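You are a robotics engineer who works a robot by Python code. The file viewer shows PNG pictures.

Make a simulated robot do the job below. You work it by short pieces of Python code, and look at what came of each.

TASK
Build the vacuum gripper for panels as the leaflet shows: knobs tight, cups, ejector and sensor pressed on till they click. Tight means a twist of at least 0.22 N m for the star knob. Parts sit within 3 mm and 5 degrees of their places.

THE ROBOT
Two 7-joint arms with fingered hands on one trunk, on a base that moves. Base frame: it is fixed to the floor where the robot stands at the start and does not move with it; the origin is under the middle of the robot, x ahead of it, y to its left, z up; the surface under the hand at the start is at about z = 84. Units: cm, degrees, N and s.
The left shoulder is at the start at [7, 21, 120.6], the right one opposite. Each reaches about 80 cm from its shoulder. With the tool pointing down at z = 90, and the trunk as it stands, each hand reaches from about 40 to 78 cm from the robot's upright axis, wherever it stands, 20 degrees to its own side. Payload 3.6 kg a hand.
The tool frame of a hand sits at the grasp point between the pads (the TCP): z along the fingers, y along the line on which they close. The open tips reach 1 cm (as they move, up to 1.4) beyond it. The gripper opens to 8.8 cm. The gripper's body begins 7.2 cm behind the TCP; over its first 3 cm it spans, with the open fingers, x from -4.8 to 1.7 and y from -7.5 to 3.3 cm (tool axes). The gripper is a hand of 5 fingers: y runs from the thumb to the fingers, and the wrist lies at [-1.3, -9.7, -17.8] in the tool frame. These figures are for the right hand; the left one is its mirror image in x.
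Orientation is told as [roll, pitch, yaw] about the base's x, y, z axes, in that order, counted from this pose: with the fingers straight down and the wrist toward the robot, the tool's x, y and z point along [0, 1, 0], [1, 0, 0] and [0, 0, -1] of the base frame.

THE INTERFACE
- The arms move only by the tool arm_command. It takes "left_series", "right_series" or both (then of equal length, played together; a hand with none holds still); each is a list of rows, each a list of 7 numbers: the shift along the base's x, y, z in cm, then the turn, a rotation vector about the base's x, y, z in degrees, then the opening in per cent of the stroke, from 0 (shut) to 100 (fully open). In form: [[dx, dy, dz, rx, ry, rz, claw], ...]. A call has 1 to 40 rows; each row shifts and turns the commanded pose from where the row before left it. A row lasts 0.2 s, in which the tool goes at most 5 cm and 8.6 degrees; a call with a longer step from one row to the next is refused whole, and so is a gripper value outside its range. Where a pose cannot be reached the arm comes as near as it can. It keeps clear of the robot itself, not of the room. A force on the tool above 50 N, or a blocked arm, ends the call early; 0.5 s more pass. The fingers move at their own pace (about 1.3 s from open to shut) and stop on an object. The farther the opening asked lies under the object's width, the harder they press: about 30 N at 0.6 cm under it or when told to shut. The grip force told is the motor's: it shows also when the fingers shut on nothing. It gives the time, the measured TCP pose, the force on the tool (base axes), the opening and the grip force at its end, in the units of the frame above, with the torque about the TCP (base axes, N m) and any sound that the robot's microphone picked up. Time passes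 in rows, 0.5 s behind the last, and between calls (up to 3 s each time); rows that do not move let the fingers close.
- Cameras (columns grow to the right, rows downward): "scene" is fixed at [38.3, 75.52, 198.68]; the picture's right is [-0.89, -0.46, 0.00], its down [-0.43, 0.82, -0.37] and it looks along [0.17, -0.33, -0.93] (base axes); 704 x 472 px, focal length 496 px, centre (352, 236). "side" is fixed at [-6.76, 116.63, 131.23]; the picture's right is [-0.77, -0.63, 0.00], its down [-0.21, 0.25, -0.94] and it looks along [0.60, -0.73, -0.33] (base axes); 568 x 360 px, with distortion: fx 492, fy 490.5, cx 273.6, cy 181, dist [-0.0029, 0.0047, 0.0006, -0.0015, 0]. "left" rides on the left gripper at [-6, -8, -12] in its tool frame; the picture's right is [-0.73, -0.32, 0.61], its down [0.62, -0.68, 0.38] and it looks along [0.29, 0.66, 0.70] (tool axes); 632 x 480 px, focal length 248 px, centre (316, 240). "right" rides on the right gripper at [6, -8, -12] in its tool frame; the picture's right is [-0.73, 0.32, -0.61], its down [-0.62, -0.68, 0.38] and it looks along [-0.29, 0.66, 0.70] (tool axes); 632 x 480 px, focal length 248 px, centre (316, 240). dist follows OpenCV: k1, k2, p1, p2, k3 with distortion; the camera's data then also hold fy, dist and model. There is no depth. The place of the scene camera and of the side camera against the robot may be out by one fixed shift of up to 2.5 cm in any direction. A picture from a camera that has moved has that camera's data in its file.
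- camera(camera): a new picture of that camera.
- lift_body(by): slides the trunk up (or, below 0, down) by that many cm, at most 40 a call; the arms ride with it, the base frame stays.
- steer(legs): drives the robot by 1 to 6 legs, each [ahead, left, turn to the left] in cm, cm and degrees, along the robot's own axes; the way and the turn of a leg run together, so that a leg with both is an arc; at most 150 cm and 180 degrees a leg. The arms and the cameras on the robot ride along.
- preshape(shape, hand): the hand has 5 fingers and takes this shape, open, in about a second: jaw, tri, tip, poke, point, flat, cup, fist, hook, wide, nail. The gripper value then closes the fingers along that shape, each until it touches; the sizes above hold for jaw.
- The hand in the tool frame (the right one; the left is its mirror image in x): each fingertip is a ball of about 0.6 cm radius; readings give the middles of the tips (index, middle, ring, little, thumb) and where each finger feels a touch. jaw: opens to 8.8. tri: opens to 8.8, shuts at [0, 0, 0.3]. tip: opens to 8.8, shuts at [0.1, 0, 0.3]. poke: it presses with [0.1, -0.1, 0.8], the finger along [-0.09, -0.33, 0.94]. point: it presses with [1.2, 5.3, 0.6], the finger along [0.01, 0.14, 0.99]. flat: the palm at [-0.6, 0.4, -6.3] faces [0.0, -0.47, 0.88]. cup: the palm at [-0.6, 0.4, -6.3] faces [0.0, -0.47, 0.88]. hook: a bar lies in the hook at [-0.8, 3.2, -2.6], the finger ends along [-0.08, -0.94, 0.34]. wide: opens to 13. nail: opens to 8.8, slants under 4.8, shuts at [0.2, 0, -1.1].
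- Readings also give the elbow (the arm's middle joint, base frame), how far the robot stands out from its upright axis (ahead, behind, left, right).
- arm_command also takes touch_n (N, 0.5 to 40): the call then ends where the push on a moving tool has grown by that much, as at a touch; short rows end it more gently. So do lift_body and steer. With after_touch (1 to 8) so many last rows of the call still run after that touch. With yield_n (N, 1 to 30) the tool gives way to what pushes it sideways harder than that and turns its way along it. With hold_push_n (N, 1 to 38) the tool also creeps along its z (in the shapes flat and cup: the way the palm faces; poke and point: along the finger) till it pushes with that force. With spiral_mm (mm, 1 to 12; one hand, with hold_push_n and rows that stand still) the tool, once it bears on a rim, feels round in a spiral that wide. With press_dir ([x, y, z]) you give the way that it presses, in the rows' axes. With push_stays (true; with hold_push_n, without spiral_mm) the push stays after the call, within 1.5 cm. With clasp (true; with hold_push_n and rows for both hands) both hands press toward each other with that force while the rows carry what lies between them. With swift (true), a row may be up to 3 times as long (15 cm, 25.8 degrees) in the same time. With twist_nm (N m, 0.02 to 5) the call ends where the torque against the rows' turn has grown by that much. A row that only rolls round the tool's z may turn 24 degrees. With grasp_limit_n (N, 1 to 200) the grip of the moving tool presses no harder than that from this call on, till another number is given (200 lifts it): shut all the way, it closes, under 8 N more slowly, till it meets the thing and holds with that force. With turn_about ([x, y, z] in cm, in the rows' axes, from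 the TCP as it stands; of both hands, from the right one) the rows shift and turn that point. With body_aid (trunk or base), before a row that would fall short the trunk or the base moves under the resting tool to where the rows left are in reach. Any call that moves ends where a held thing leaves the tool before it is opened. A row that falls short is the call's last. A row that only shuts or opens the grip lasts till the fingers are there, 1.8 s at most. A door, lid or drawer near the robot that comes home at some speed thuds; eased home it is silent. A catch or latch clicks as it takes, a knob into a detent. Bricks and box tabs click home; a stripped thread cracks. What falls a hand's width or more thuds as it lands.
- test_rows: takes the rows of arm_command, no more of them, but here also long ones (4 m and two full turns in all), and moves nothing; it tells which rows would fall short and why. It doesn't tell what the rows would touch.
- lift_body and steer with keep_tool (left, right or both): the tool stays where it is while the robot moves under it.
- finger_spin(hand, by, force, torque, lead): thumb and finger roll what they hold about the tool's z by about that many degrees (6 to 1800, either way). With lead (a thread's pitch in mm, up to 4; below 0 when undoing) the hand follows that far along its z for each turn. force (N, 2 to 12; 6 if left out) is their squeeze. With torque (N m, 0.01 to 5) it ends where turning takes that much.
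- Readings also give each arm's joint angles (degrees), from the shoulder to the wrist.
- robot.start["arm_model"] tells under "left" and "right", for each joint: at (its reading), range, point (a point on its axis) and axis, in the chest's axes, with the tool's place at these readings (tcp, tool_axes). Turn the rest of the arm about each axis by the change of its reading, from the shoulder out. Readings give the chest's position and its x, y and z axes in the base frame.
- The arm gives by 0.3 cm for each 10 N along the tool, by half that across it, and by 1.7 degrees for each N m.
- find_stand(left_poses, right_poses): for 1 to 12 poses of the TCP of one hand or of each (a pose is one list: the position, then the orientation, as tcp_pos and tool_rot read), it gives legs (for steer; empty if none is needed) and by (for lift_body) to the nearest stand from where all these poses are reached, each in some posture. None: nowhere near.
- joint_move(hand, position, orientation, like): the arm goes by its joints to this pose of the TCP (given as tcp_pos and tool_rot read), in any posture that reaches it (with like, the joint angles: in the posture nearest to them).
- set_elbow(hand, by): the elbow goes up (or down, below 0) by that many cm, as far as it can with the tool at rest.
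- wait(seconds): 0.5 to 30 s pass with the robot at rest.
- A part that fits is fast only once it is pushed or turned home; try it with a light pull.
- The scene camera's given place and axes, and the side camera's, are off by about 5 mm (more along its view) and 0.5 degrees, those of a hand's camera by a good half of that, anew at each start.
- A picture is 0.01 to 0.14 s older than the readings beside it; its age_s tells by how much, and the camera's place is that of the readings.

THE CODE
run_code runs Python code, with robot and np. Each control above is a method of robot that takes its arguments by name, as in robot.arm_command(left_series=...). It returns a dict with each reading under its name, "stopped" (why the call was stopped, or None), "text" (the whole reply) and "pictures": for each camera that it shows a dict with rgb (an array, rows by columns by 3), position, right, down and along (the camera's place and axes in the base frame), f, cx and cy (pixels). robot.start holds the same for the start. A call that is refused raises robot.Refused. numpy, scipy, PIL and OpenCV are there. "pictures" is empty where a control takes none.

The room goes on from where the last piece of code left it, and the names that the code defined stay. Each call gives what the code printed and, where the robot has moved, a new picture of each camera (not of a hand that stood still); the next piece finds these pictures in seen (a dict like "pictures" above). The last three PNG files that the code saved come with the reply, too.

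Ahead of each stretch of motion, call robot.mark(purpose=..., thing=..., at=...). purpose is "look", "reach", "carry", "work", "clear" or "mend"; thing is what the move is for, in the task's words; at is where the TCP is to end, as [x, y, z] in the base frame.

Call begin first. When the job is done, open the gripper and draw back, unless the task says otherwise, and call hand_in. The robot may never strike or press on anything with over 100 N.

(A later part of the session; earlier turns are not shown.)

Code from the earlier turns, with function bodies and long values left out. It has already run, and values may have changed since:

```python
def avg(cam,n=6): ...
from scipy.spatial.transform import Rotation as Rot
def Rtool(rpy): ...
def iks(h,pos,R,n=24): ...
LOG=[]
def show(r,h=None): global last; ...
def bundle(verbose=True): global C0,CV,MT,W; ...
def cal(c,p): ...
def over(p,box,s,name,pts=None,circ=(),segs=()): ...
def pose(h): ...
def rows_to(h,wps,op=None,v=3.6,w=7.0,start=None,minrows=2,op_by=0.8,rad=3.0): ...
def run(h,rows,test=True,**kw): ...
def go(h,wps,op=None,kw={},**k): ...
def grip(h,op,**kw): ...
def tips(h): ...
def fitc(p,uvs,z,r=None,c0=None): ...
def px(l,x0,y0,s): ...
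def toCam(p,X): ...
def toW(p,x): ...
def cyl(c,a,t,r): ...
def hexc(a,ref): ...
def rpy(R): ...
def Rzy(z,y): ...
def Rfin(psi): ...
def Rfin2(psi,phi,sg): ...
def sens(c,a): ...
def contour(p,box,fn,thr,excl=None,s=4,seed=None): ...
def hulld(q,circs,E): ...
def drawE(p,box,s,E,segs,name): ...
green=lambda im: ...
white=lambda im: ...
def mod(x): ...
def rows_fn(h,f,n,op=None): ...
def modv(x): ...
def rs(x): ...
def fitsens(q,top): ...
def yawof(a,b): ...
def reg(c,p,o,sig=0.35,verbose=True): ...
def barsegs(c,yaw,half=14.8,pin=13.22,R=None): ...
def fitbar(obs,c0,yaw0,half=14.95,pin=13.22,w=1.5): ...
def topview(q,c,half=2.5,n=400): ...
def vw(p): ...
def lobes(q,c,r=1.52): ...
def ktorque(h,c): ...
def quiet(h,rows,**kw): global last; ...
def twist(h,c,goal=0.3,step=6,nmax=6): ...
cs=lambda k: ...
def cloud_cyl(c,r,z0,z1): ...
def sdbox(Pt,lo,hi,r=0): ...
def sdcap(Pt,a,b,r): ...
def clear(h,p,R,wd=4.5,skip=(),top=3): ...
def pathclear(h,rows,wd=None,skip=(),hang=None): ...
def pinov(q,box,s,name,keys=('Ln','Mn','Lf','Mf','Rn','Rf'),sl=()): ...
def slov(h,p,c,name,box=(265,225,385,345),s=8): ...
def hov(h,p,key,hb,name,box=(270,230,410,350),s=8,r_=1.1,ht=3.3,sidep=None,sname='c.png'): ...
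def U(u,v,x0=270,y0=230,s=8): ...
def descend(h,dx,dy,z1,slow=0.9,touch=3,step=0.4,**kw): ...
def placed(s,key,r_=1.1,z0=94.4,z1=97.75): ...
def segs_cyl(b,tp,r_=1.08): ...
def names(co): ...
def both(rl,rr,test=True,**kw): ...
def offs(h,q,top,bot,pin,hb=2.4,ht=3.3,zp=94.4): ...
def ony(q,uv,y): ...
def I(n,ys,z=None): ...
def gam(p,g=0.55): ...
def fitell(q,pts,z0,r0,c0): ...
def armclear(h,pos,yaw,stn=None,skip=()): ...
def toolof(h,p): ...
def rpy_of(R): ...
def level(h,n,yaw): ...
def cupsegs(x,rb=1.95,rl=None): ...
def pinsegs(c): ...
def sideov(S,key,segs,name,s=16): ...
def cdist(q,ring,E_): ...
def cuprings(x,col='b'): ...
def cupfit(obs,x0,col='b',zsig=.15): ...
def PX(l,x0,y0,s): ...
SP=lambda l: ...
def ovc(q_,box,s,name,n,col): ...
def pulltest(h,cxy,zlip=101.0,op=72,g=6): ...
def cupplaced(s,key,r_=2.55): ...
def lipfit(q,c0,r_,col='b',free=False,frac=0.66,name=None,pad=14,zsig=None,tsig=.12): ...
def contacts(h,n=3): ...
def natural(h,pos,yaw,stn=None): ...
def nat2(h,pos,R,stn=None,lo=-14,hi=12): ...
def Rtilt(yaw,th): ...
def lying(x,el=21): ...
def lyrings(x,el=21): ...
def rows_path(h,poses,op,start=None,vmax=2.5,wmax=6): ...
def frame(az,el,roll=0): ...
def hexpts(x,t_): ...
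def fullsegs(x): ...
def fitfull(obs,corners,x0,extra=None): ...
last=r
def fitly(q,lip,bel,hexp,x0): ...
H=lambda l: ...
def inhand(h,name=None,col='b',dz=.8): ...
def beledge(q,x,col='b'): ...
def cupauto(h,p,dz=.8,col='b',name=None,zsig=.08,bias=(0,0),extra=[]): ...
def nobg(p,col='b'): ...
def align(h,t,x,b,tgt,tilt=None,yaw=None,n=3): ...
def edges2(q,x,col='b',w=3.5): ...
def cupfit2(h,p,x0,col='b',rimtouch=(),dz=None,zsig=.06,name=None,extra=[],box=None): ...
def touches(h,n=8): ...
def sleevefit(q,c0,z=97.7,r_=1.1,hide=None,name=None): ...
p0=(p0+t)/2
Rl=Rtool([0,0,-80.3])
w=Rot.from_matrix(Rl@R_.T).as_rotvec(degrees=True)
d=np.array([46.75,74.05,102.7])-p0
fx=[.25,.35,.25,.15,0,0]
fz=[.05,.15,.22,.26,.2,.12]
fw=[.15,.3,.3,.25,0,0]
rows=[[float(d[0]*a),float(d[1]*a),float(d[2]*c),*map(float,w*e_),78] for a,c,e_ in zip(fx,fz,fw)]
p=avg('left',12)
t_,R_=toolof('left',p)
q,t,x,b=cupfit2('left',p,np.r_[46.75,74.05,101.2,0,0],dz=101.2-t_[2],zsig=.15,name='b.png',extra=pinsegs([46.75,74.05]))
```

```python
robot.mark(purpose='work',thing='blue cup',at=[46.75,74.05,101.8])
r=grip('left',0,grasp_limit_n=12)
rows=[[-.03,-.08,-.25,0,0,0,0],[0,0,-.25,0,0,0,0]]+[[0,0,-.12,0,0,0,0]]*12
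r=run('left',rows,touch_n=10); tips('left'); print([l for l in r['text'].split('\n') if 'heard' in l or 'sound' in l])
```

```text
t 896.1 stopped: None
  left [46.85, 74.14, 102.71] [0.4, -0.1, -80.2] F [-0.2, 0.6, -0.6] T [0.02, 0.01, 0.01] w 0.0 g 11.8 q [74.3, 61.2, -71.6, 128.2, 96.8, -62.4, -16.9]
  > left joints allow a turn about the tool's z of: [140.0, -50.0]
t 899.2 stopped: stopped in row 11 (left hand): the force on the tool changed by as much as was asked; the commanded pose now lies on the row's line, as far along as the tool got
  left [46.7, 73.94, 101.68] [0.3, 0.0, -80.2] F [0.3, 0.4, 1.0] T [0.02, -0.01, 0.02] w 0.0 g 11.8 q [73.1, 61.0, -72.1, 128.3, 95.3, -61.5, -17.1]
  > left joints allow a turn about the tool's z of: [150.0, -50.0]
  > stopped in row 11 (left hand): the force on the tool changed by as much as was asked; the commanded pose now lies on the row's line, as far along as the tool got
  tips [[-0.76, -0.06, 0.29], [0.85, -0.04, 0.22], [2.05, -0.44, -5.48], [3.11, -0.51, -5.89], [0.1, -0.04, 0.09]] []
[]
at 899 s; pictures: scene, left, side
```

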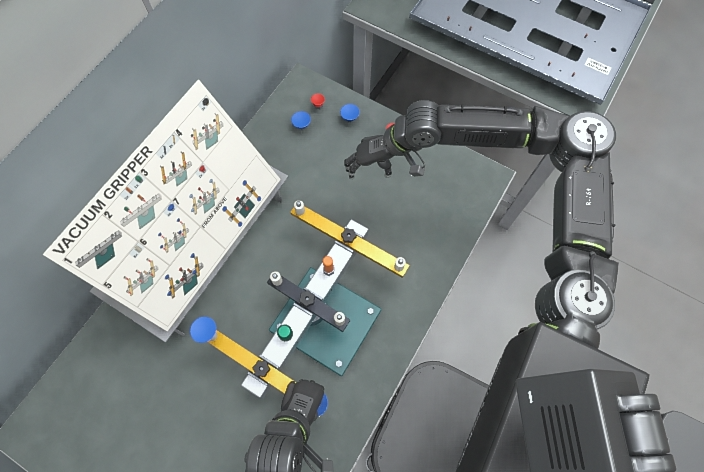

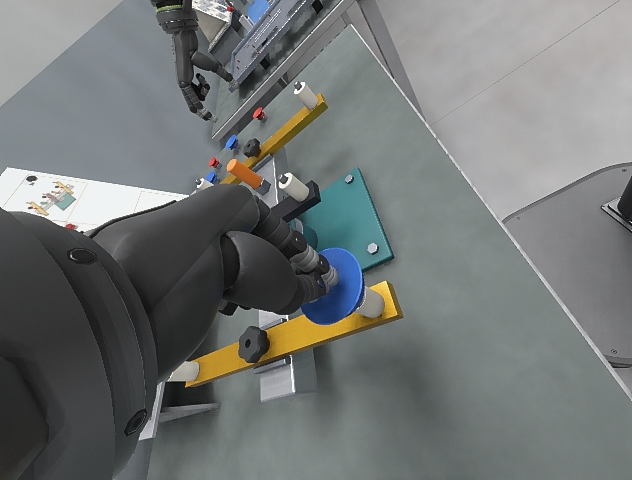

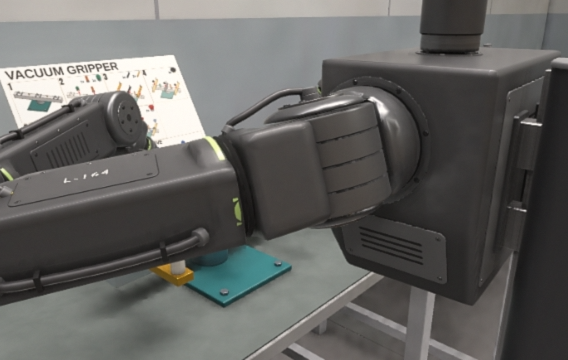

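```python
print(r['text'])
p=avg('left',12); t_,R_=toolof('left',p)
q,t,x,b=cupfit2('left',p,np.r_[46.75,74.05,101.0,0,0],dz=101.0-t_[2],zsig=.3,name='b.png',extra=pinsegs([46.75,74.05])); print(t,x[:3])
```

```text
time_s: 899.2
left_tcp_pos: [46.7, 73.94, 101.68]
left_tool_rot: [0.3, 0.0, -80.2]
left_wrist_force: [0.3, 0.4, 1.0]
left_ft_torque: [0.02, -0.01, 0.02]
left_width: 0.0
left_grip_force: 11.8
left_shape: tri
left_fingertips: [[-0.76, -0.06, 0.29], [0.85, -0.04, 0.22], [2.05, -0.44, -5.48], [3.11, -0.51, -5.89], [0.1, -0.04, 0.09]]
left_joint angles: [73.1, 61.0, -72.1, 128.3, 95.3, -61.5, -17.1]
left_elbow: [31.59, 108.85, 116.06]
right_tcp_pos: [59.75, 25.41, 100.93]
right_tool_rot: [0.3, -0.1, 25.5]
right_wrist_force: [-0.1, -0.8, 0.4]
right_ft_torque: [-0.01, 0.01, 0.0]
right_width: 6.96
right_grip_force: 0.0
right_shape: tri
right_fingertips: [[0.61, 3.89, 0.45], [-0.68, 3.92, 0.47], [-2.09, -0.62, -4.71], [-3.07, -0.66, -5.25], [-0.03, -4.03, 0.39]]
right_joint angles: [94.0, 80.0, -97.2, 102.2, 92.7, -49.6, -3.9]
right_elbow: [23.13, 11.6, 120.59]
left joints allow a turn about the tool's z of: [150.0, -50.0]
trunk travel left (down, up): [-73.9, 20.1]
robot x, y, heading: [7.76, 62.33, 0.3]
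stands out: [57.8, 26.7, 53.2, 57.0]
chest position: [8.22, 62.17, 120.29]
chest axes: [[1.0, 0.0064, -0.0022], [-0.0064, 1.0, 0.0005], [0.0022, -0.0005, 1.0]]
stopped in row 11 (left hand): the force on the tool changed by as much as was asked; the commanded pose now lies on the row's line, as far along as the tool got
  cup: lip in tool [-0.02  0.01  0.67] tilt [-0.9  0.9] base [46.8  74.   97.98] in tool [0.01 0.07 3.82] n 68 18
[ 46.77  74.07 101.79] [ 46.75  74.05 101.12]
at 899 s; pictures: b.png
```

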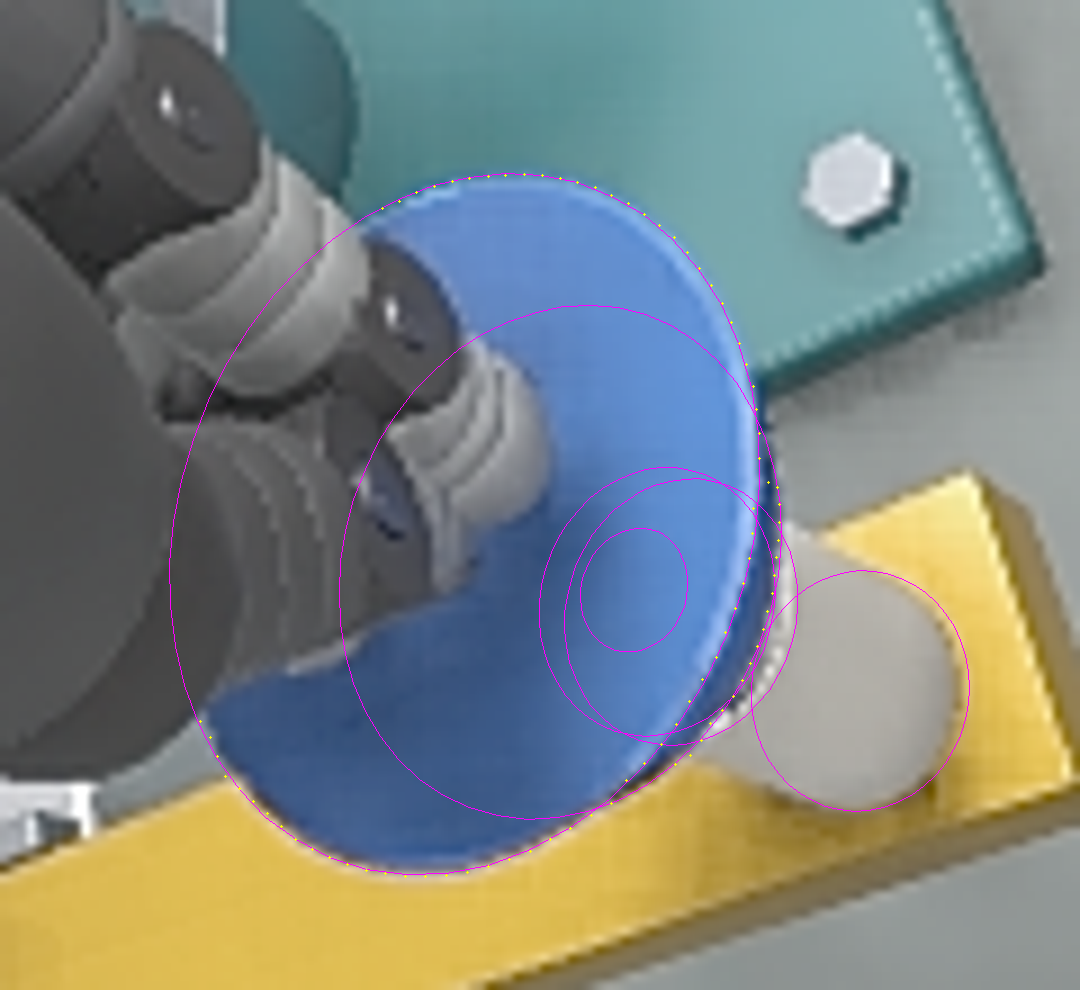

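```python
for l in LOG:
    if 'heard' in l: print([s for s in l.split('\n') if s.startswith(('time_s','heard','left_tcp_pos','left_wrist','right_wrist','stopped'))])
rows=[[0,0,-.12,0,0,0,0]]*12
r=run('left',rows,touch_n=18); tips('left')
```

```text
['time_s: 33.6', 'left_tcp_pos: [58.21, 47.48, 96.9]', 'left_wrist_force: [-3.0, 1.2, 0.6]', 'right_wrist_force: [0.9, 0.9, -1.0]', 'heard: snap', "stopped in row 10 (left hand): the force on the tool changed by as much as was asked; the commanded pose now lies on the row's line, as far along as the tool got"]
['time_s: 60.4', 'left_tcp_pos: [58.99, 64.76, 95.41]', 'left_wrist_force: [0.0, 3.5, 9.9]', 'right_wrist_force: [0.1, 0.8, -0.3]', 'heard: snap']
['time_s: 798.2', 'left_tcp_pos: [73.03, 71.75, 101.9]', 'left_wrist_force: [-0.7, -0.4, 1.8]', 'right_wrist_force: [0.4, -0.3, -0.3]', 'heard: snap', "stopped in row 10 (left hand): the force on the tool changed by as much as was asked; the commanded pose now lies on the row's line, as far along as the tool got"]
['time_s: 824.9', 'left_tcp_pos: [49.42, 69.05, 105.66]', 'left_wrist_force: [1.2, 0.7, -0.5]', 'right_wrist_force: [-0.2, 0.4, 0.2]', 'heard: thud', 'stopped in row 25 (left hand): the held thing left the tool; the commanded pose is now the measured one']
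t 901.4 stopped: stopped in row 9 (left hand): the force on the tool changed by as much as was asked; the commanded pose now lies on the row's line, as far along as the tool got
  left [46.75, 73.94, 101.66] [0.3, -0.1, -80.2] F [0.2, -0.1, 1.7] T [-0.01, 0.04, -0.01] w 0.0 g 12.0 q [72.9, 61.0, -71.9, 128.2, 95.4, -61.6, -17.2]
  > left joints allow a turn about the tool's z of: [150.0, -50.0]
  > stopped in row 9 (left hand): the force on the tool changed by as much as was asked; the commanded pose now lies on the row's line, as far along as the tool got
  tips [[-0.72, -0.02, 0.21], [1.02, -0.09, 0.21], [2.17, -0.28, -5.58], [3.11, -0.51, -5.89], [0.1, -0.04, 0.09]] []
at 901 s; pictures: scene, side
```

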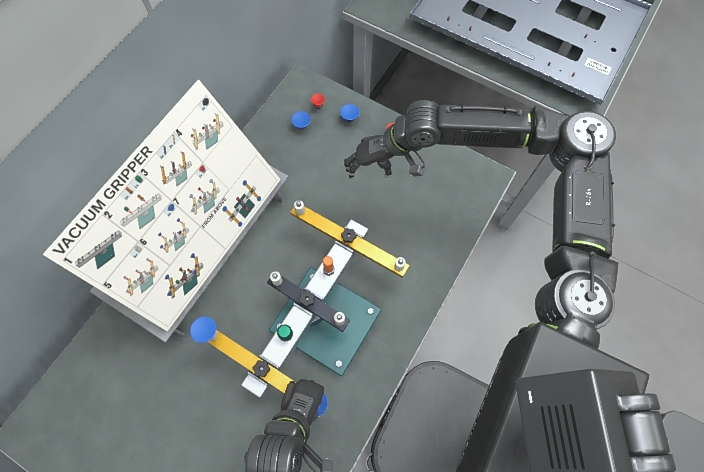

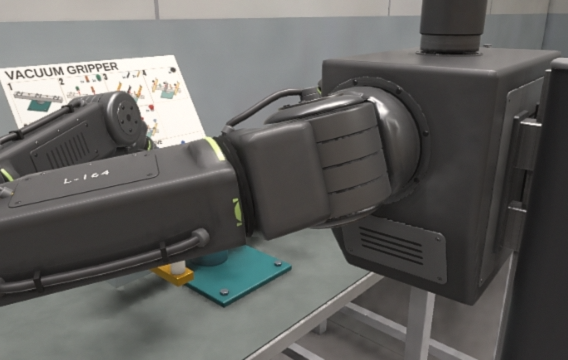

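```python
import re
for l in LOG:
    m=re.match(r'time_s: ([\d.]+)',l)
    if m and 775<float(m.group(1))<812:
        print(' | '.join(s.replace('left_','') for s in l.split('\n') if s.startswith(('time_s','heard','left_tcp_pos','left_wrist','left_width','left_touch','left_fingertips','chest pos')))[:420], 'STOP' if 'stopped' in l else '')
p=avg('left',16); t_,R_=toolof('left',p)
q,t,x,b=cupfit2('left',p,np.r_[46.75,74.05,101.0,0,0],dz=101.0-t_[2],zsig=.3); print(t,x[:3])
over(gam(q,.7),(335,275,395,330),16,'a.png',segs=pinsegs([46.75,74.05])[:2]+cuprings(x))
over(gam(q,.6),(335,275,395,330),16,'b.png')
```

```text
time_s: 776.8 | tcp_pos: [82.04, 22.45, 86.67] | wrist_force: [-0.4, 0.3, 0.0] | width: 3.86 | fingertips: [[-0.72, 2.31, 0.24], [0.67, 2.52, 0.39], [2.11, -0.62, -4.92], [3.03, -0.77, -5.39], [-0.1, -2.39, 0.26]] | touch: [[-0.62, 2.12, -0.23], [0.61, 2.12, 0.04], -, -, [-0.07, -2.07, -0.23]] | chest position: [21.61, 36.73, 120.41] 
time_s: 782.9 | tcp_pos: [73.07, 72.07, 101.64] | wrist_force: [0.4, 0.1, 1.2] | width: 3.43 | fingertips: [[-0.8, 2.1, 0.27], [0.7, 2.13, 0.26], [2.04, -0.39, -5.45], [3.02, -0.52, -5.93], [-0.01, -2.46, 0.19]] | touch: [[-0.7, 1.73, -0.04], [0.6, 1.9, 0.06], -, -, [-0.03, -2.1, -0.35]] | chest position: [21.49, 37.07, 120.13] 
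time_s: 786.0 | tcp_pos: [72.97, 71.79, 99.77] | wrist_force: [1.0, -0.2, 1.5] | width: 3.39 | fingertips: [[-0.68, 2.24, 0.29], [0.74, 2.29, 0.33], [2.04, -0.39, -5.45], [3.02, -0.52, -5.93], [0.01, -2.4, 0.29]] | touch: [[-0.6, 1.83, -0.11], [0.66, 1.82, 0.13], -, -, [0.07, -2.16, -0.27]] | chest position: [21.46, 37.05, 120.13] 
time_s: 787.8 | tcp_pos: [73.11, 71.92, 99.06] | wrist_force: [1.7, -0.1, 1.6] | width: 2.04 | fingertips: [[-0.67, 1.37, 0.33], [0.73, 1.51, 0.37], [2.1, -0.43, -5.43], [3.17, -0.54, -5.82], [0.02, -1.69, 0.23]] | touch: [[-0.58, 2.18, -2.51], [0.73, 1.27, 0.12], -, -, [0.2, -1.96, -2.27]] | chest position: [21.48, 37.07, 120.13] 
time_s: 790.8 | tcp_pos: [73.11, 71.92, 99.04] | wrist_force: [-0.6, -0.1, 1.5] | width: 6.09 | fingertips: [[-0.71, 3.56, 0.29], [0.72, 3.57, 0.3], [2.1, -0.54, -4.72], [3.1, -0.62, -5.19], [0.08, -3.56, 0.38]] | chest position: [21.49, 37.07, 120.13] 
time_s: 792.6 | tcp_pos: [73.06, 71.84, 102.52] | wrist_force: [0.3, 0.4, -0.6] | width: 6.62 | fingertips: [[-0.66, 3.82, 0.35], [0.71, 3.82, 0.25], [2.1, -0.54, -4.72], [3.1, -0.62, -5.19], [-0.01, -3.86, 0.29]] | chest position: [21.59, 37.04, 120.46] 
time_s: 795.6 | tcp_pos: [73.05, 71.88, 102.56] | wrist_force: [0.0, 0.0, -0.1] | width: 0.0 | fingertips: [[-0.71, 0.2, 0.3], [0.66, 0.06, 0.3], [2.14, -0.53, -4.76], [3.1, -0.75, -5.44], [-0.09, -0.29, 0.21]] | chest position: [21.59, 37.04, 120.46] 
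time_s: 798.2 | tcp_pos: [73.03, 71.75, 101.9] | wrist_force: [-0.7, -0.4, 1.8] | width: 0.0 | fingertips: [[-0.82, 0.06, 0.29], [0.84, -0.01, 0.16], [2.13, -0.42, -5.46], [3.07, -0.54, -5.96], [-0.01, -0.08, 0.16]] | chest position: [21.54, 37.02, 120.45] | heard: snap STOP
time_s: 805.1 | tcp_pos: [72.94, 72.21, 100.41] | wrist_force: [0.4, 0.4, -0.8] | width: 6.27 | fingertips: [[-0.65, 3.81, 0.25], [0.74, 3.71, 0.36], [2.15, -0.58, -4.66], [3.12, -0.78, -5.18], [0.01, -3.81, 0.22]] | chest position: [21.59, 37.04, 120.46] 
time_s: 807.0 | tcp_pos: [72.98, 72.11, 100.2] | wrist_force: [1.0, -1.1, 0.0] | width: 3.92 | fingertips: [[-0.74, 2.55, 0.34], [0.71, 2.58, 0.38], [2.06, -0.55, -5.14], [3.0, -0.72, -5.59], [0.03, -2.64, 0.28]] | touch: [[-0.71, 2.37, -0.16], [0.62, 2.24, 0.21], -, -, [0.08, -2.42, -0.59]] | chest position: [21.64, 37.02, 120.45] 
time_s: 808.4 | tcp_pos: [72.99, 72.14, 100.22] | wrist_force: [0.5, -1.9, -0.9] | width: 3.91 | fingertips: [[-0.74, 2.55, 0.34], [0.71, 2.58, 0.38], [2.12, -0.38, -5.39], [3.14, -0.51, -5.85], [-0.11, -2.55, 0.24]] | touch: [[-0.74, 2.35, -0.17], [0.6, 2.24, 0.13], -, -, [0.08, -2.37, -0.46]] | chest position: [21.64, 37.02, 120.46] STOP
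time_s: 810.2 | tcp_pos: [73.04, 72.24, 100.15] | wrist_force: [-0.3, 0.5, 0.5] | width: 6.54 | fingertips: [[-0.72, 3.85, 0.39], [0.68, 3.8, 0.31], [2.18, -0.66, -4.68], [3.09, -0.58, -5.33], [0.02, -3.88, 0.28]] | chest position: [21.59, 37.04, 120.46] 
  cup: lip in tool [-0.05  0.01  0.68] tilt [-0.5  1.5] base [46.79 73.97 97.95] in tool [-0.05  0.1   3.83] n 69 18
[ 46.82  74.07 101.78] [ 46.77  74.05 101.09]
at 901 s; pictures: a.png, b.png
```

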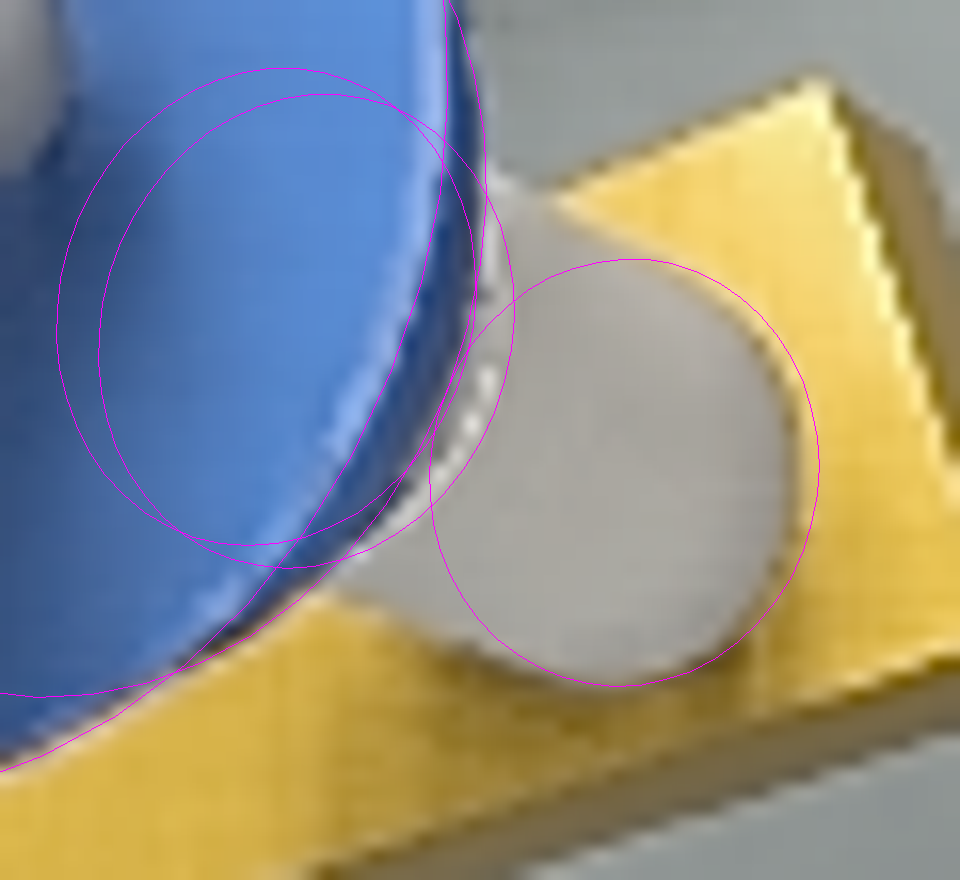

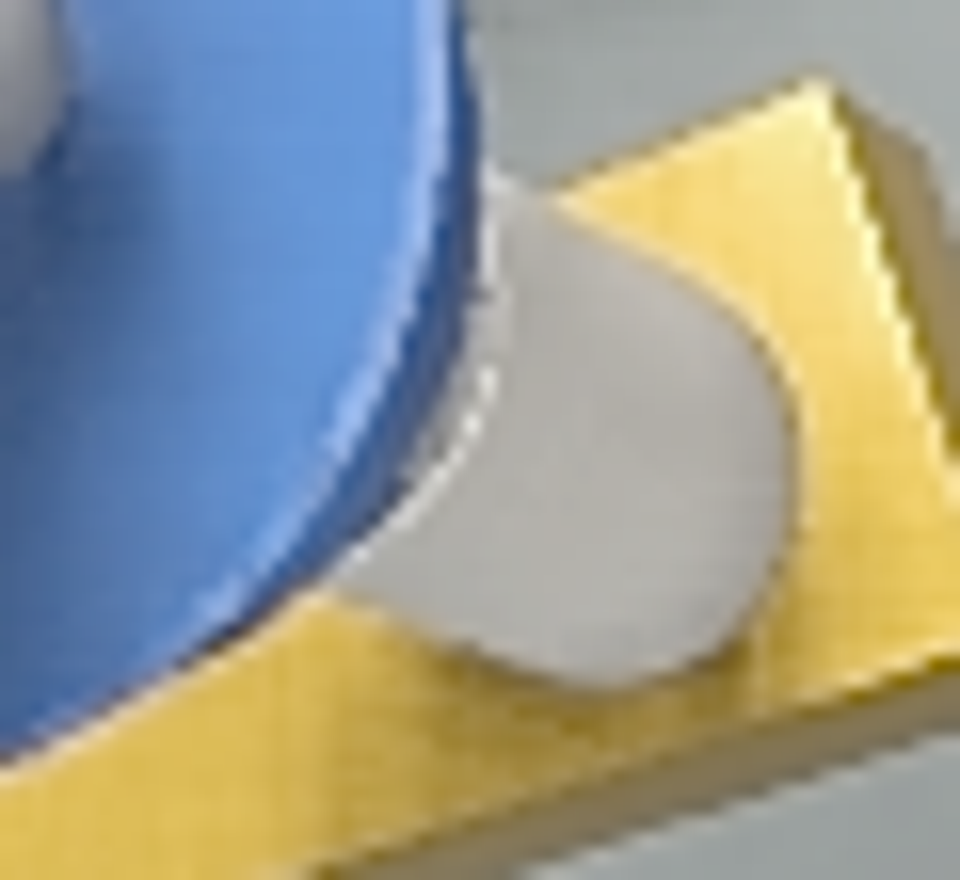

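```python
robot.mark(purpose='work',thing='blue cup',at=[46.78,74.1,100.4])
r=pulltest('left',[46.76,74.08],zlip=101.0,op=72,g=6)
p=avg('left',12); t_,R_=toolof('left',p)
q,t,x,b=cupfit2('left',p,np.r_[t_+[0,0,.6],0,0],dz=.6,zsig=.3,name='b.png',extra=pinsegs([46.78,74.05])); print(t,x[:3])
```

```text
t 904.7 stopped: None
  left [46.79, 74.07, 100.42] [0.4, -0.1, -80.2] F [0.3, 0.5, 0.4] T [-0.01, 0.0, -0.03] w 6.35 g 0.1 q [71.1, 61.3, -72.6, 128.2, 93.7, -60.3, -17.9]
  > left joints allow a turn about the tool's z of: [150.0, -50.0]
t 906.3 stopped: None
  left [46.79, 74.06, 100.39] [0.4, -0.1, -80.2] F [-0.2, 0.7, -0.1] T [0.03, 0.01, -0.02] w 3.85 g 6.0 q [71.0, 61.3, -72.6, 128.3, 93.7, -60.2, -17.8]
  > left joints allow a turn about the tool's z of: [150.0, -50.0]
  tips [[-0.82, 2.56, 0.28], [0.77, 2.45, 0.33], [2.11, -0.66, -4.86], [3.0, -0.69, -5.41], [-0.16, -2.4, 0.15]] [('left_touch', [[-0.69, 2.25, 0.01], [0.61, 2.03, 0.07], None, None, [-0.11, -2.08, -0.5]])]
t 907.5 stopped: None
  left [46.86, 74.1, 100.81] [0.3, -0.1, -80.2] F [0.0, 0.1, -0.5] T [0.01, -0.01, 0.0] w 2.96 g 6.4 q [71.4, 61.3, -72.3, 128.2, 94.1, -60.7, -17.8]
  > left joints allow a turn about the tool's z of: [150.0, -50.0]
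rose 0.42
  tips [[-0.74, 2.14, 0.3], [0.81, 1.71, 0.34], [2.08, -0.52, -5.57], [3.1, -0.46, -5.89], [0.01, -2.06, 0.17]] [('left_touch', [[-0.85, 2.62, -2.0], [0.31, 1.48, 0.07], None, None, [-0.12, -2.27, -1.4]])]
  cup: lip in tool [-0.01  1.34 -0.22] tilt [11.7 29.2] base [46.43 71.39 98.31] in tool [-0.82  2.63  2.54] n 73 16
[ 46.79  74.12 100.85] [ 47.    72.8  101.07]
at 908 s; pictures: scene, left, side, b.png
```

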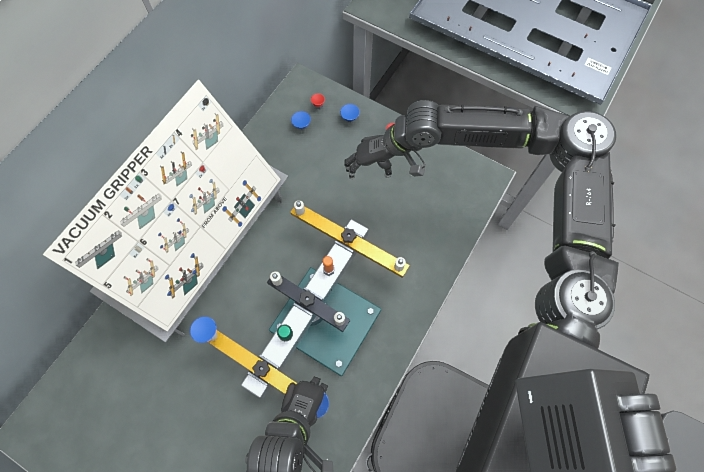

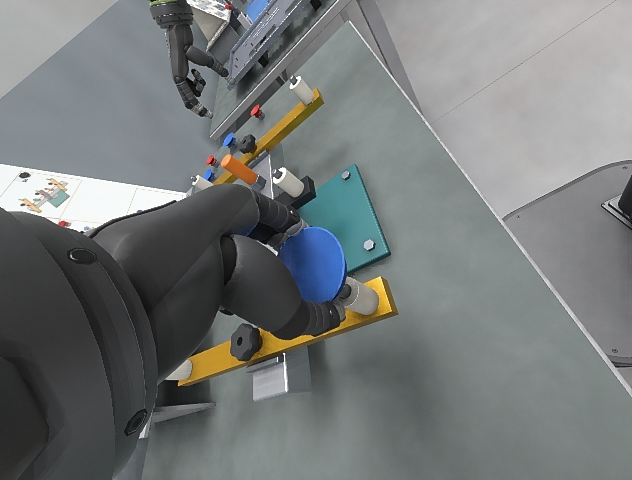

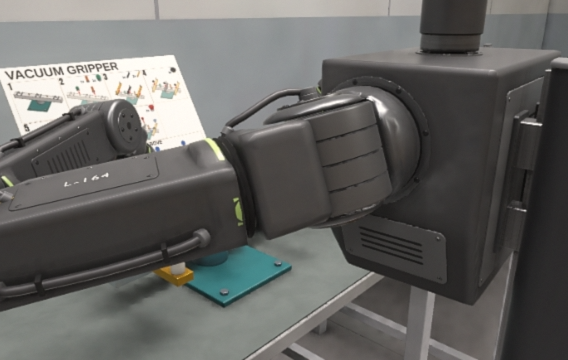

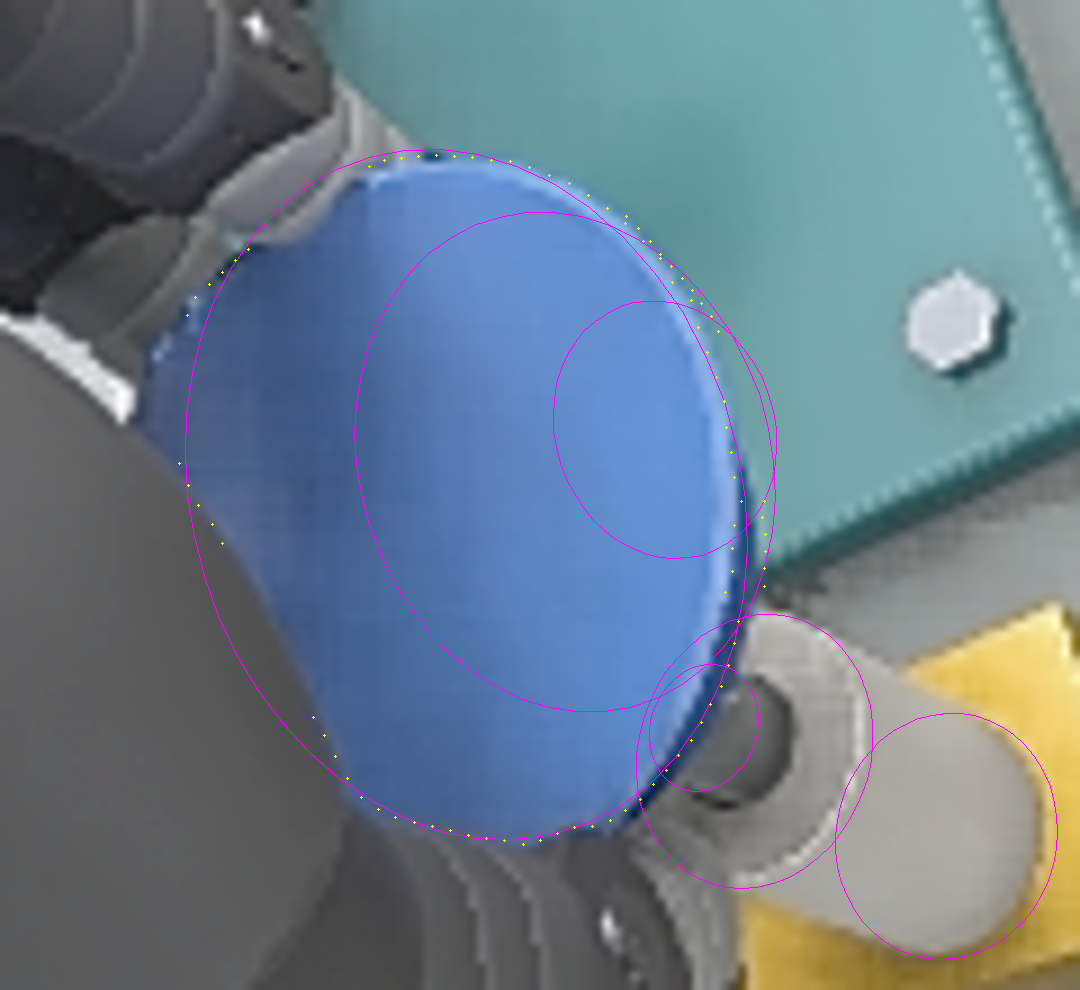

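```python
def rimt(h): 
    T=last.get(h+'_touch') or []
    return [c for c in (T[0],T[4]) if c and c[2]<-1.0] if T else []
q,t,x,b=cupfit2('left',p,np.r_[t_+R_@[-.1,.2,-1.75],0,np.radians(8)],rimtouch=rimt('left'),name='b.png',extra=pinsegs([46.83,74.07])); print(t,x[:3])
```

```text
cup: lip in tool [-0.31  0.18 -1.76] tilt [-3.4  7.5] base [46.69 73.48 99.49] in tool [-0.21  0.62  1.36] n 55 17
[ 46.79  74.12 100.85] [ 46.5   73.89 102.61]
at 908 s; pictures: b.png
```

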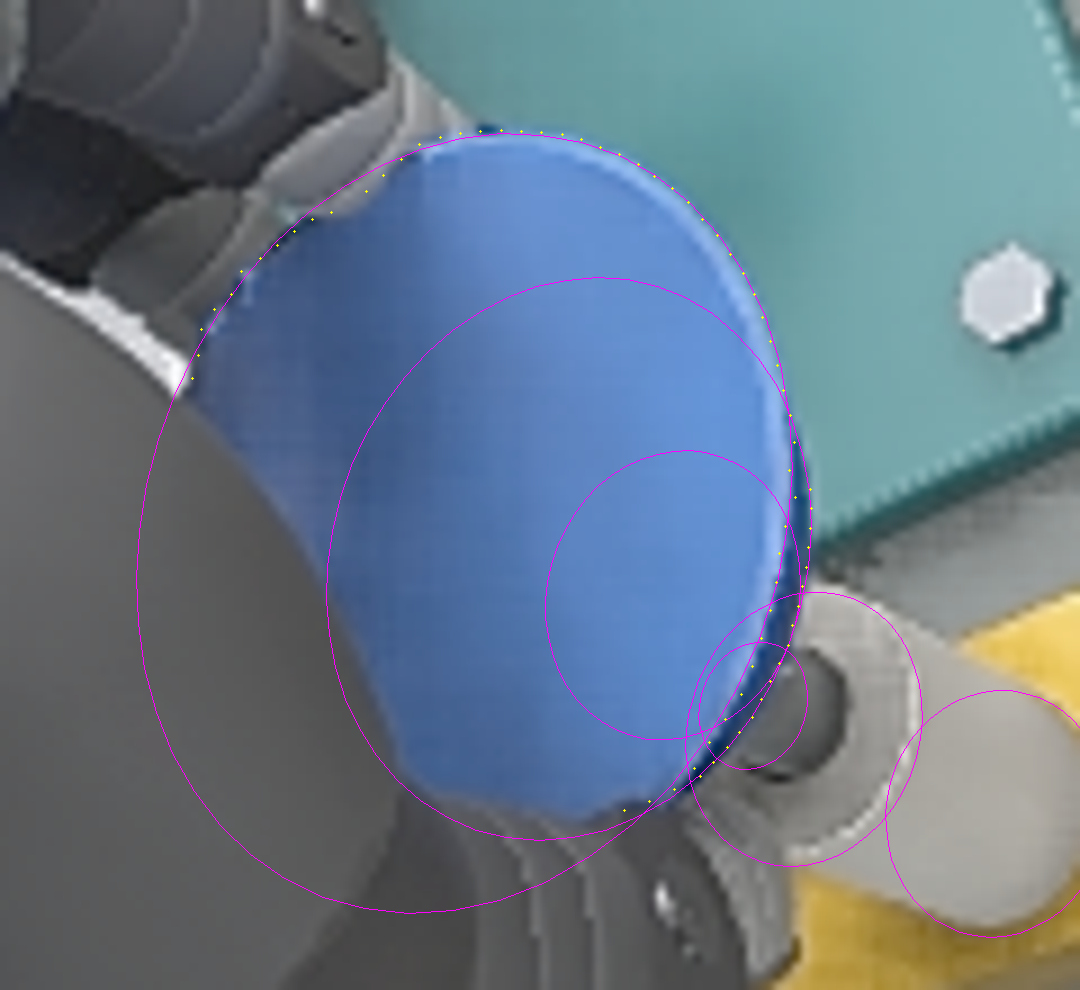

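```python
robot.mark(purpose='mend',thing='blue cup',at=[47.0,74.5,100.5])
r=show(robot.set_elbow(hand='left',by=6),'left'); print(r['left_elbow'])
p=avg('left',12); t_,R_=toolof('left',p)
q,t,x,b=cupfit2('left',p,np.r_[t_+R_@[-.3,.2,-1.75],np.radians(-3),np.radians(8)],rimtouch=rimt('left'),name='b.png',extra=pinsegs([46.83,74.03])); print(t,x[:3])
S=avg('side',12); sideov(S,'Ln',[], 'a.png')
```

```text
t 908.9 stopped: None
  left [46.91, 74.08, 100.83] [0.3, -0.1, -80.2] F [-0.5, -0.5, -0.9] T [0.01, 0.01, 0.04] w 2.96 g 6.0 q [95.6, 62.0, -100.3, 128.1, 100.2, -48.5, -19.7]
[31.73, 108.74, 121.73]
  cup: lip in tool [-0.31  0.2  -1.74] tilt [-2.7  7.9] base [46.7  73.43 99.48] in tool [-0.25  0.64  1.38] n 56 17
[ 46.83  74.11 100.86] [ 46.55  73.86 102.6 ]
at 909 s; pictures: scene, side, b.png, a.png
```

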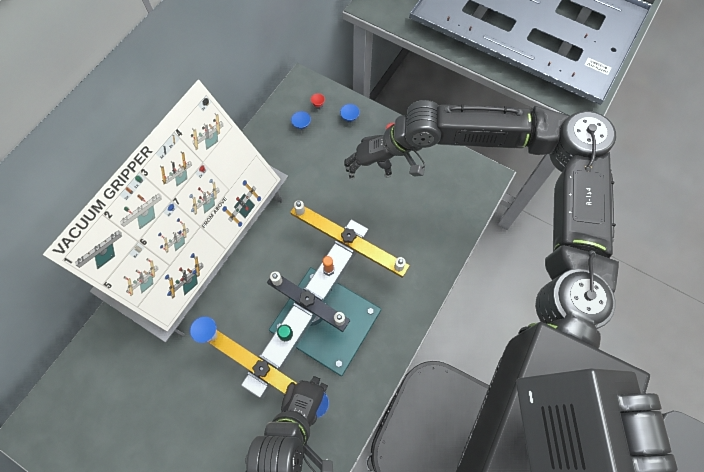

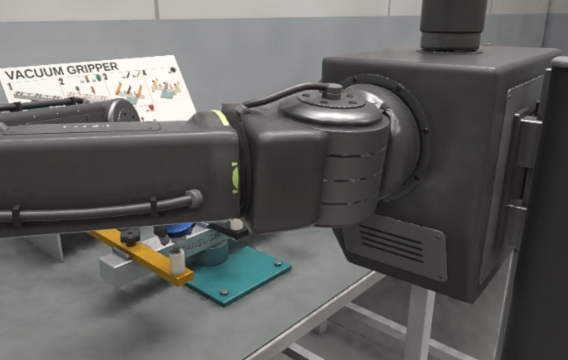

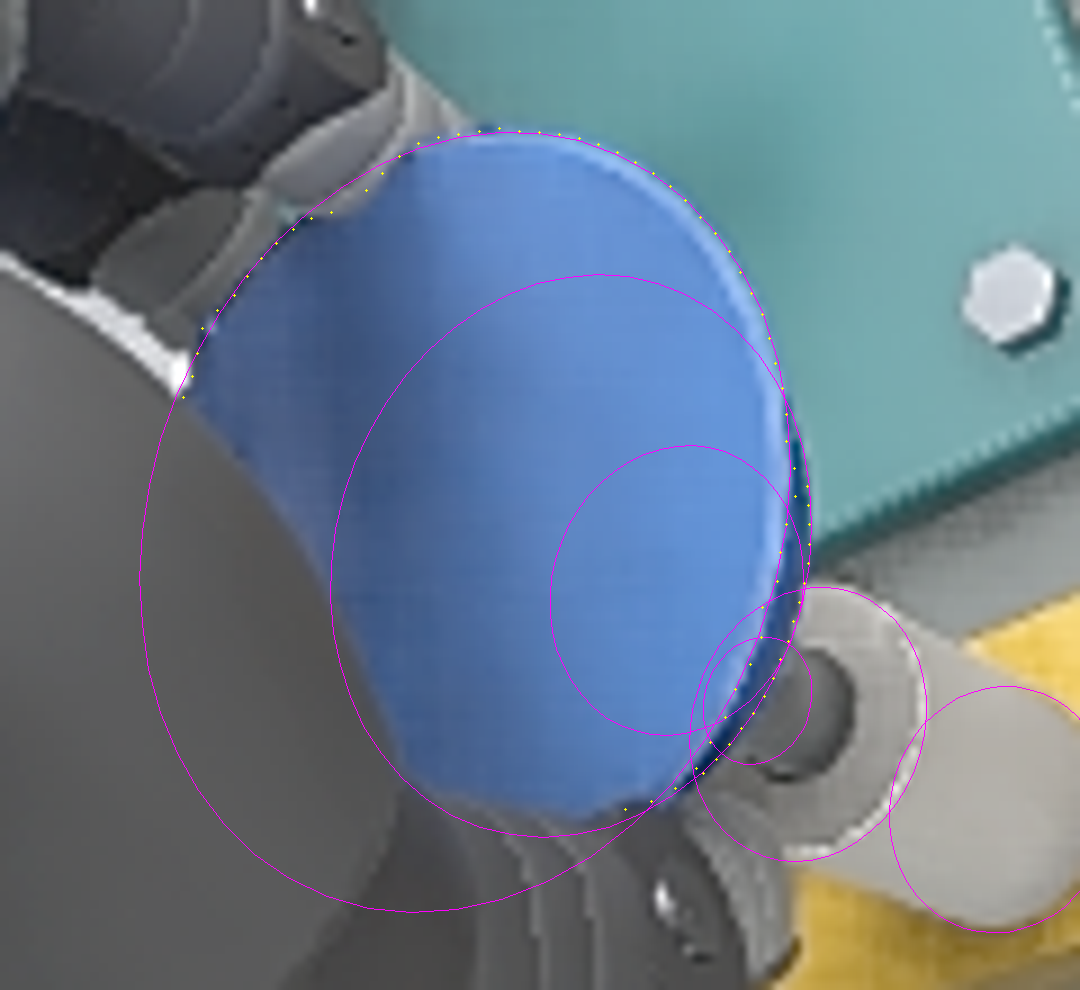

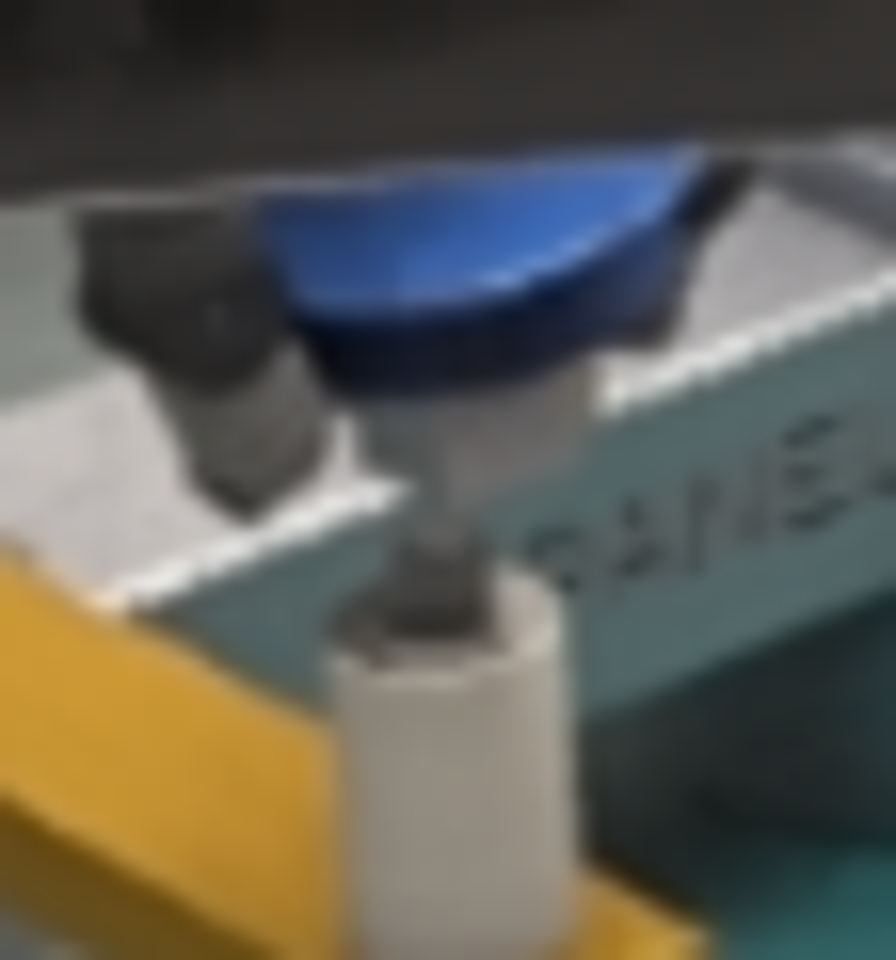

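```python
pin=np.array([46.83,74.02])
rows=align('left',t,x,b+[0,.02,0],np.r_[pin,98.85],tilt=(-2.9,7.6),n=4)
zz=[.35,.15,-.2,-.3]
for rw,dz in zip(rows,zz): rw[2]+=dz
r=run('left',rows,touch_n=3); tips('left')
p=avg('left',12); t_,R_=toolof('left',p)
q,t,x,b=cupfit2('left',p,np.r_[t_+R_@[-.3,.2,-1.75],0,0],rimtouch=rimt('left')); print(t,x[:3])
over(gam(q,.7),(325,250,385,310),16,'b.png',segs=pinsegs(b)+[cyl(np.r_[b[:2],97.7],[0,0,1],0,.52)])
S=avg('side',12); sideov(gam(S,.7),'Ln',[], 'a.png')
```

```text
shift [ 0.2   0.38 -0.57] turn [ 7.5  2.9 -0. ]
t 910.5 stopped: None
  left [46.97, 74.45, 100.12] [-1.4, 7.9, -80.4] F [-1.0, 1.0, -0.5] T [-0.02, -0.02, 0.01] w 3.01 g 6.5 q [98.3, 56.9, -102.6, 125.5, 99.3, -54.7, -15.5]
  > left joints allow a turn about the tool's z of: [100.0, -190.0]
  tips [[-0.74, 2.14, 0.3], [0.8, 1.74, 0.15], [2.13, -0.4, -5.55], [3.14, -0.37, -5.98], [-0.14, -2.09, 0.24]] [('left_touch', [[-0.86, 2.62, -2.06], [0.5, 1.53, -0.12], None, None, [-0.15, -2.3, -1.4]])]
  cup: lip in tool [-0.35  0.16 -1.8 ] tilt [-0.4  0.2] base [46.82 74.14 98.73] in tool [-0.26  0.61  1.32] n 54 16
[ 47.03  74.6  100.12] [ 46.8   74.15 101.88]
at 911 s; pictures: scene, left, side, b.png, a.png
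```

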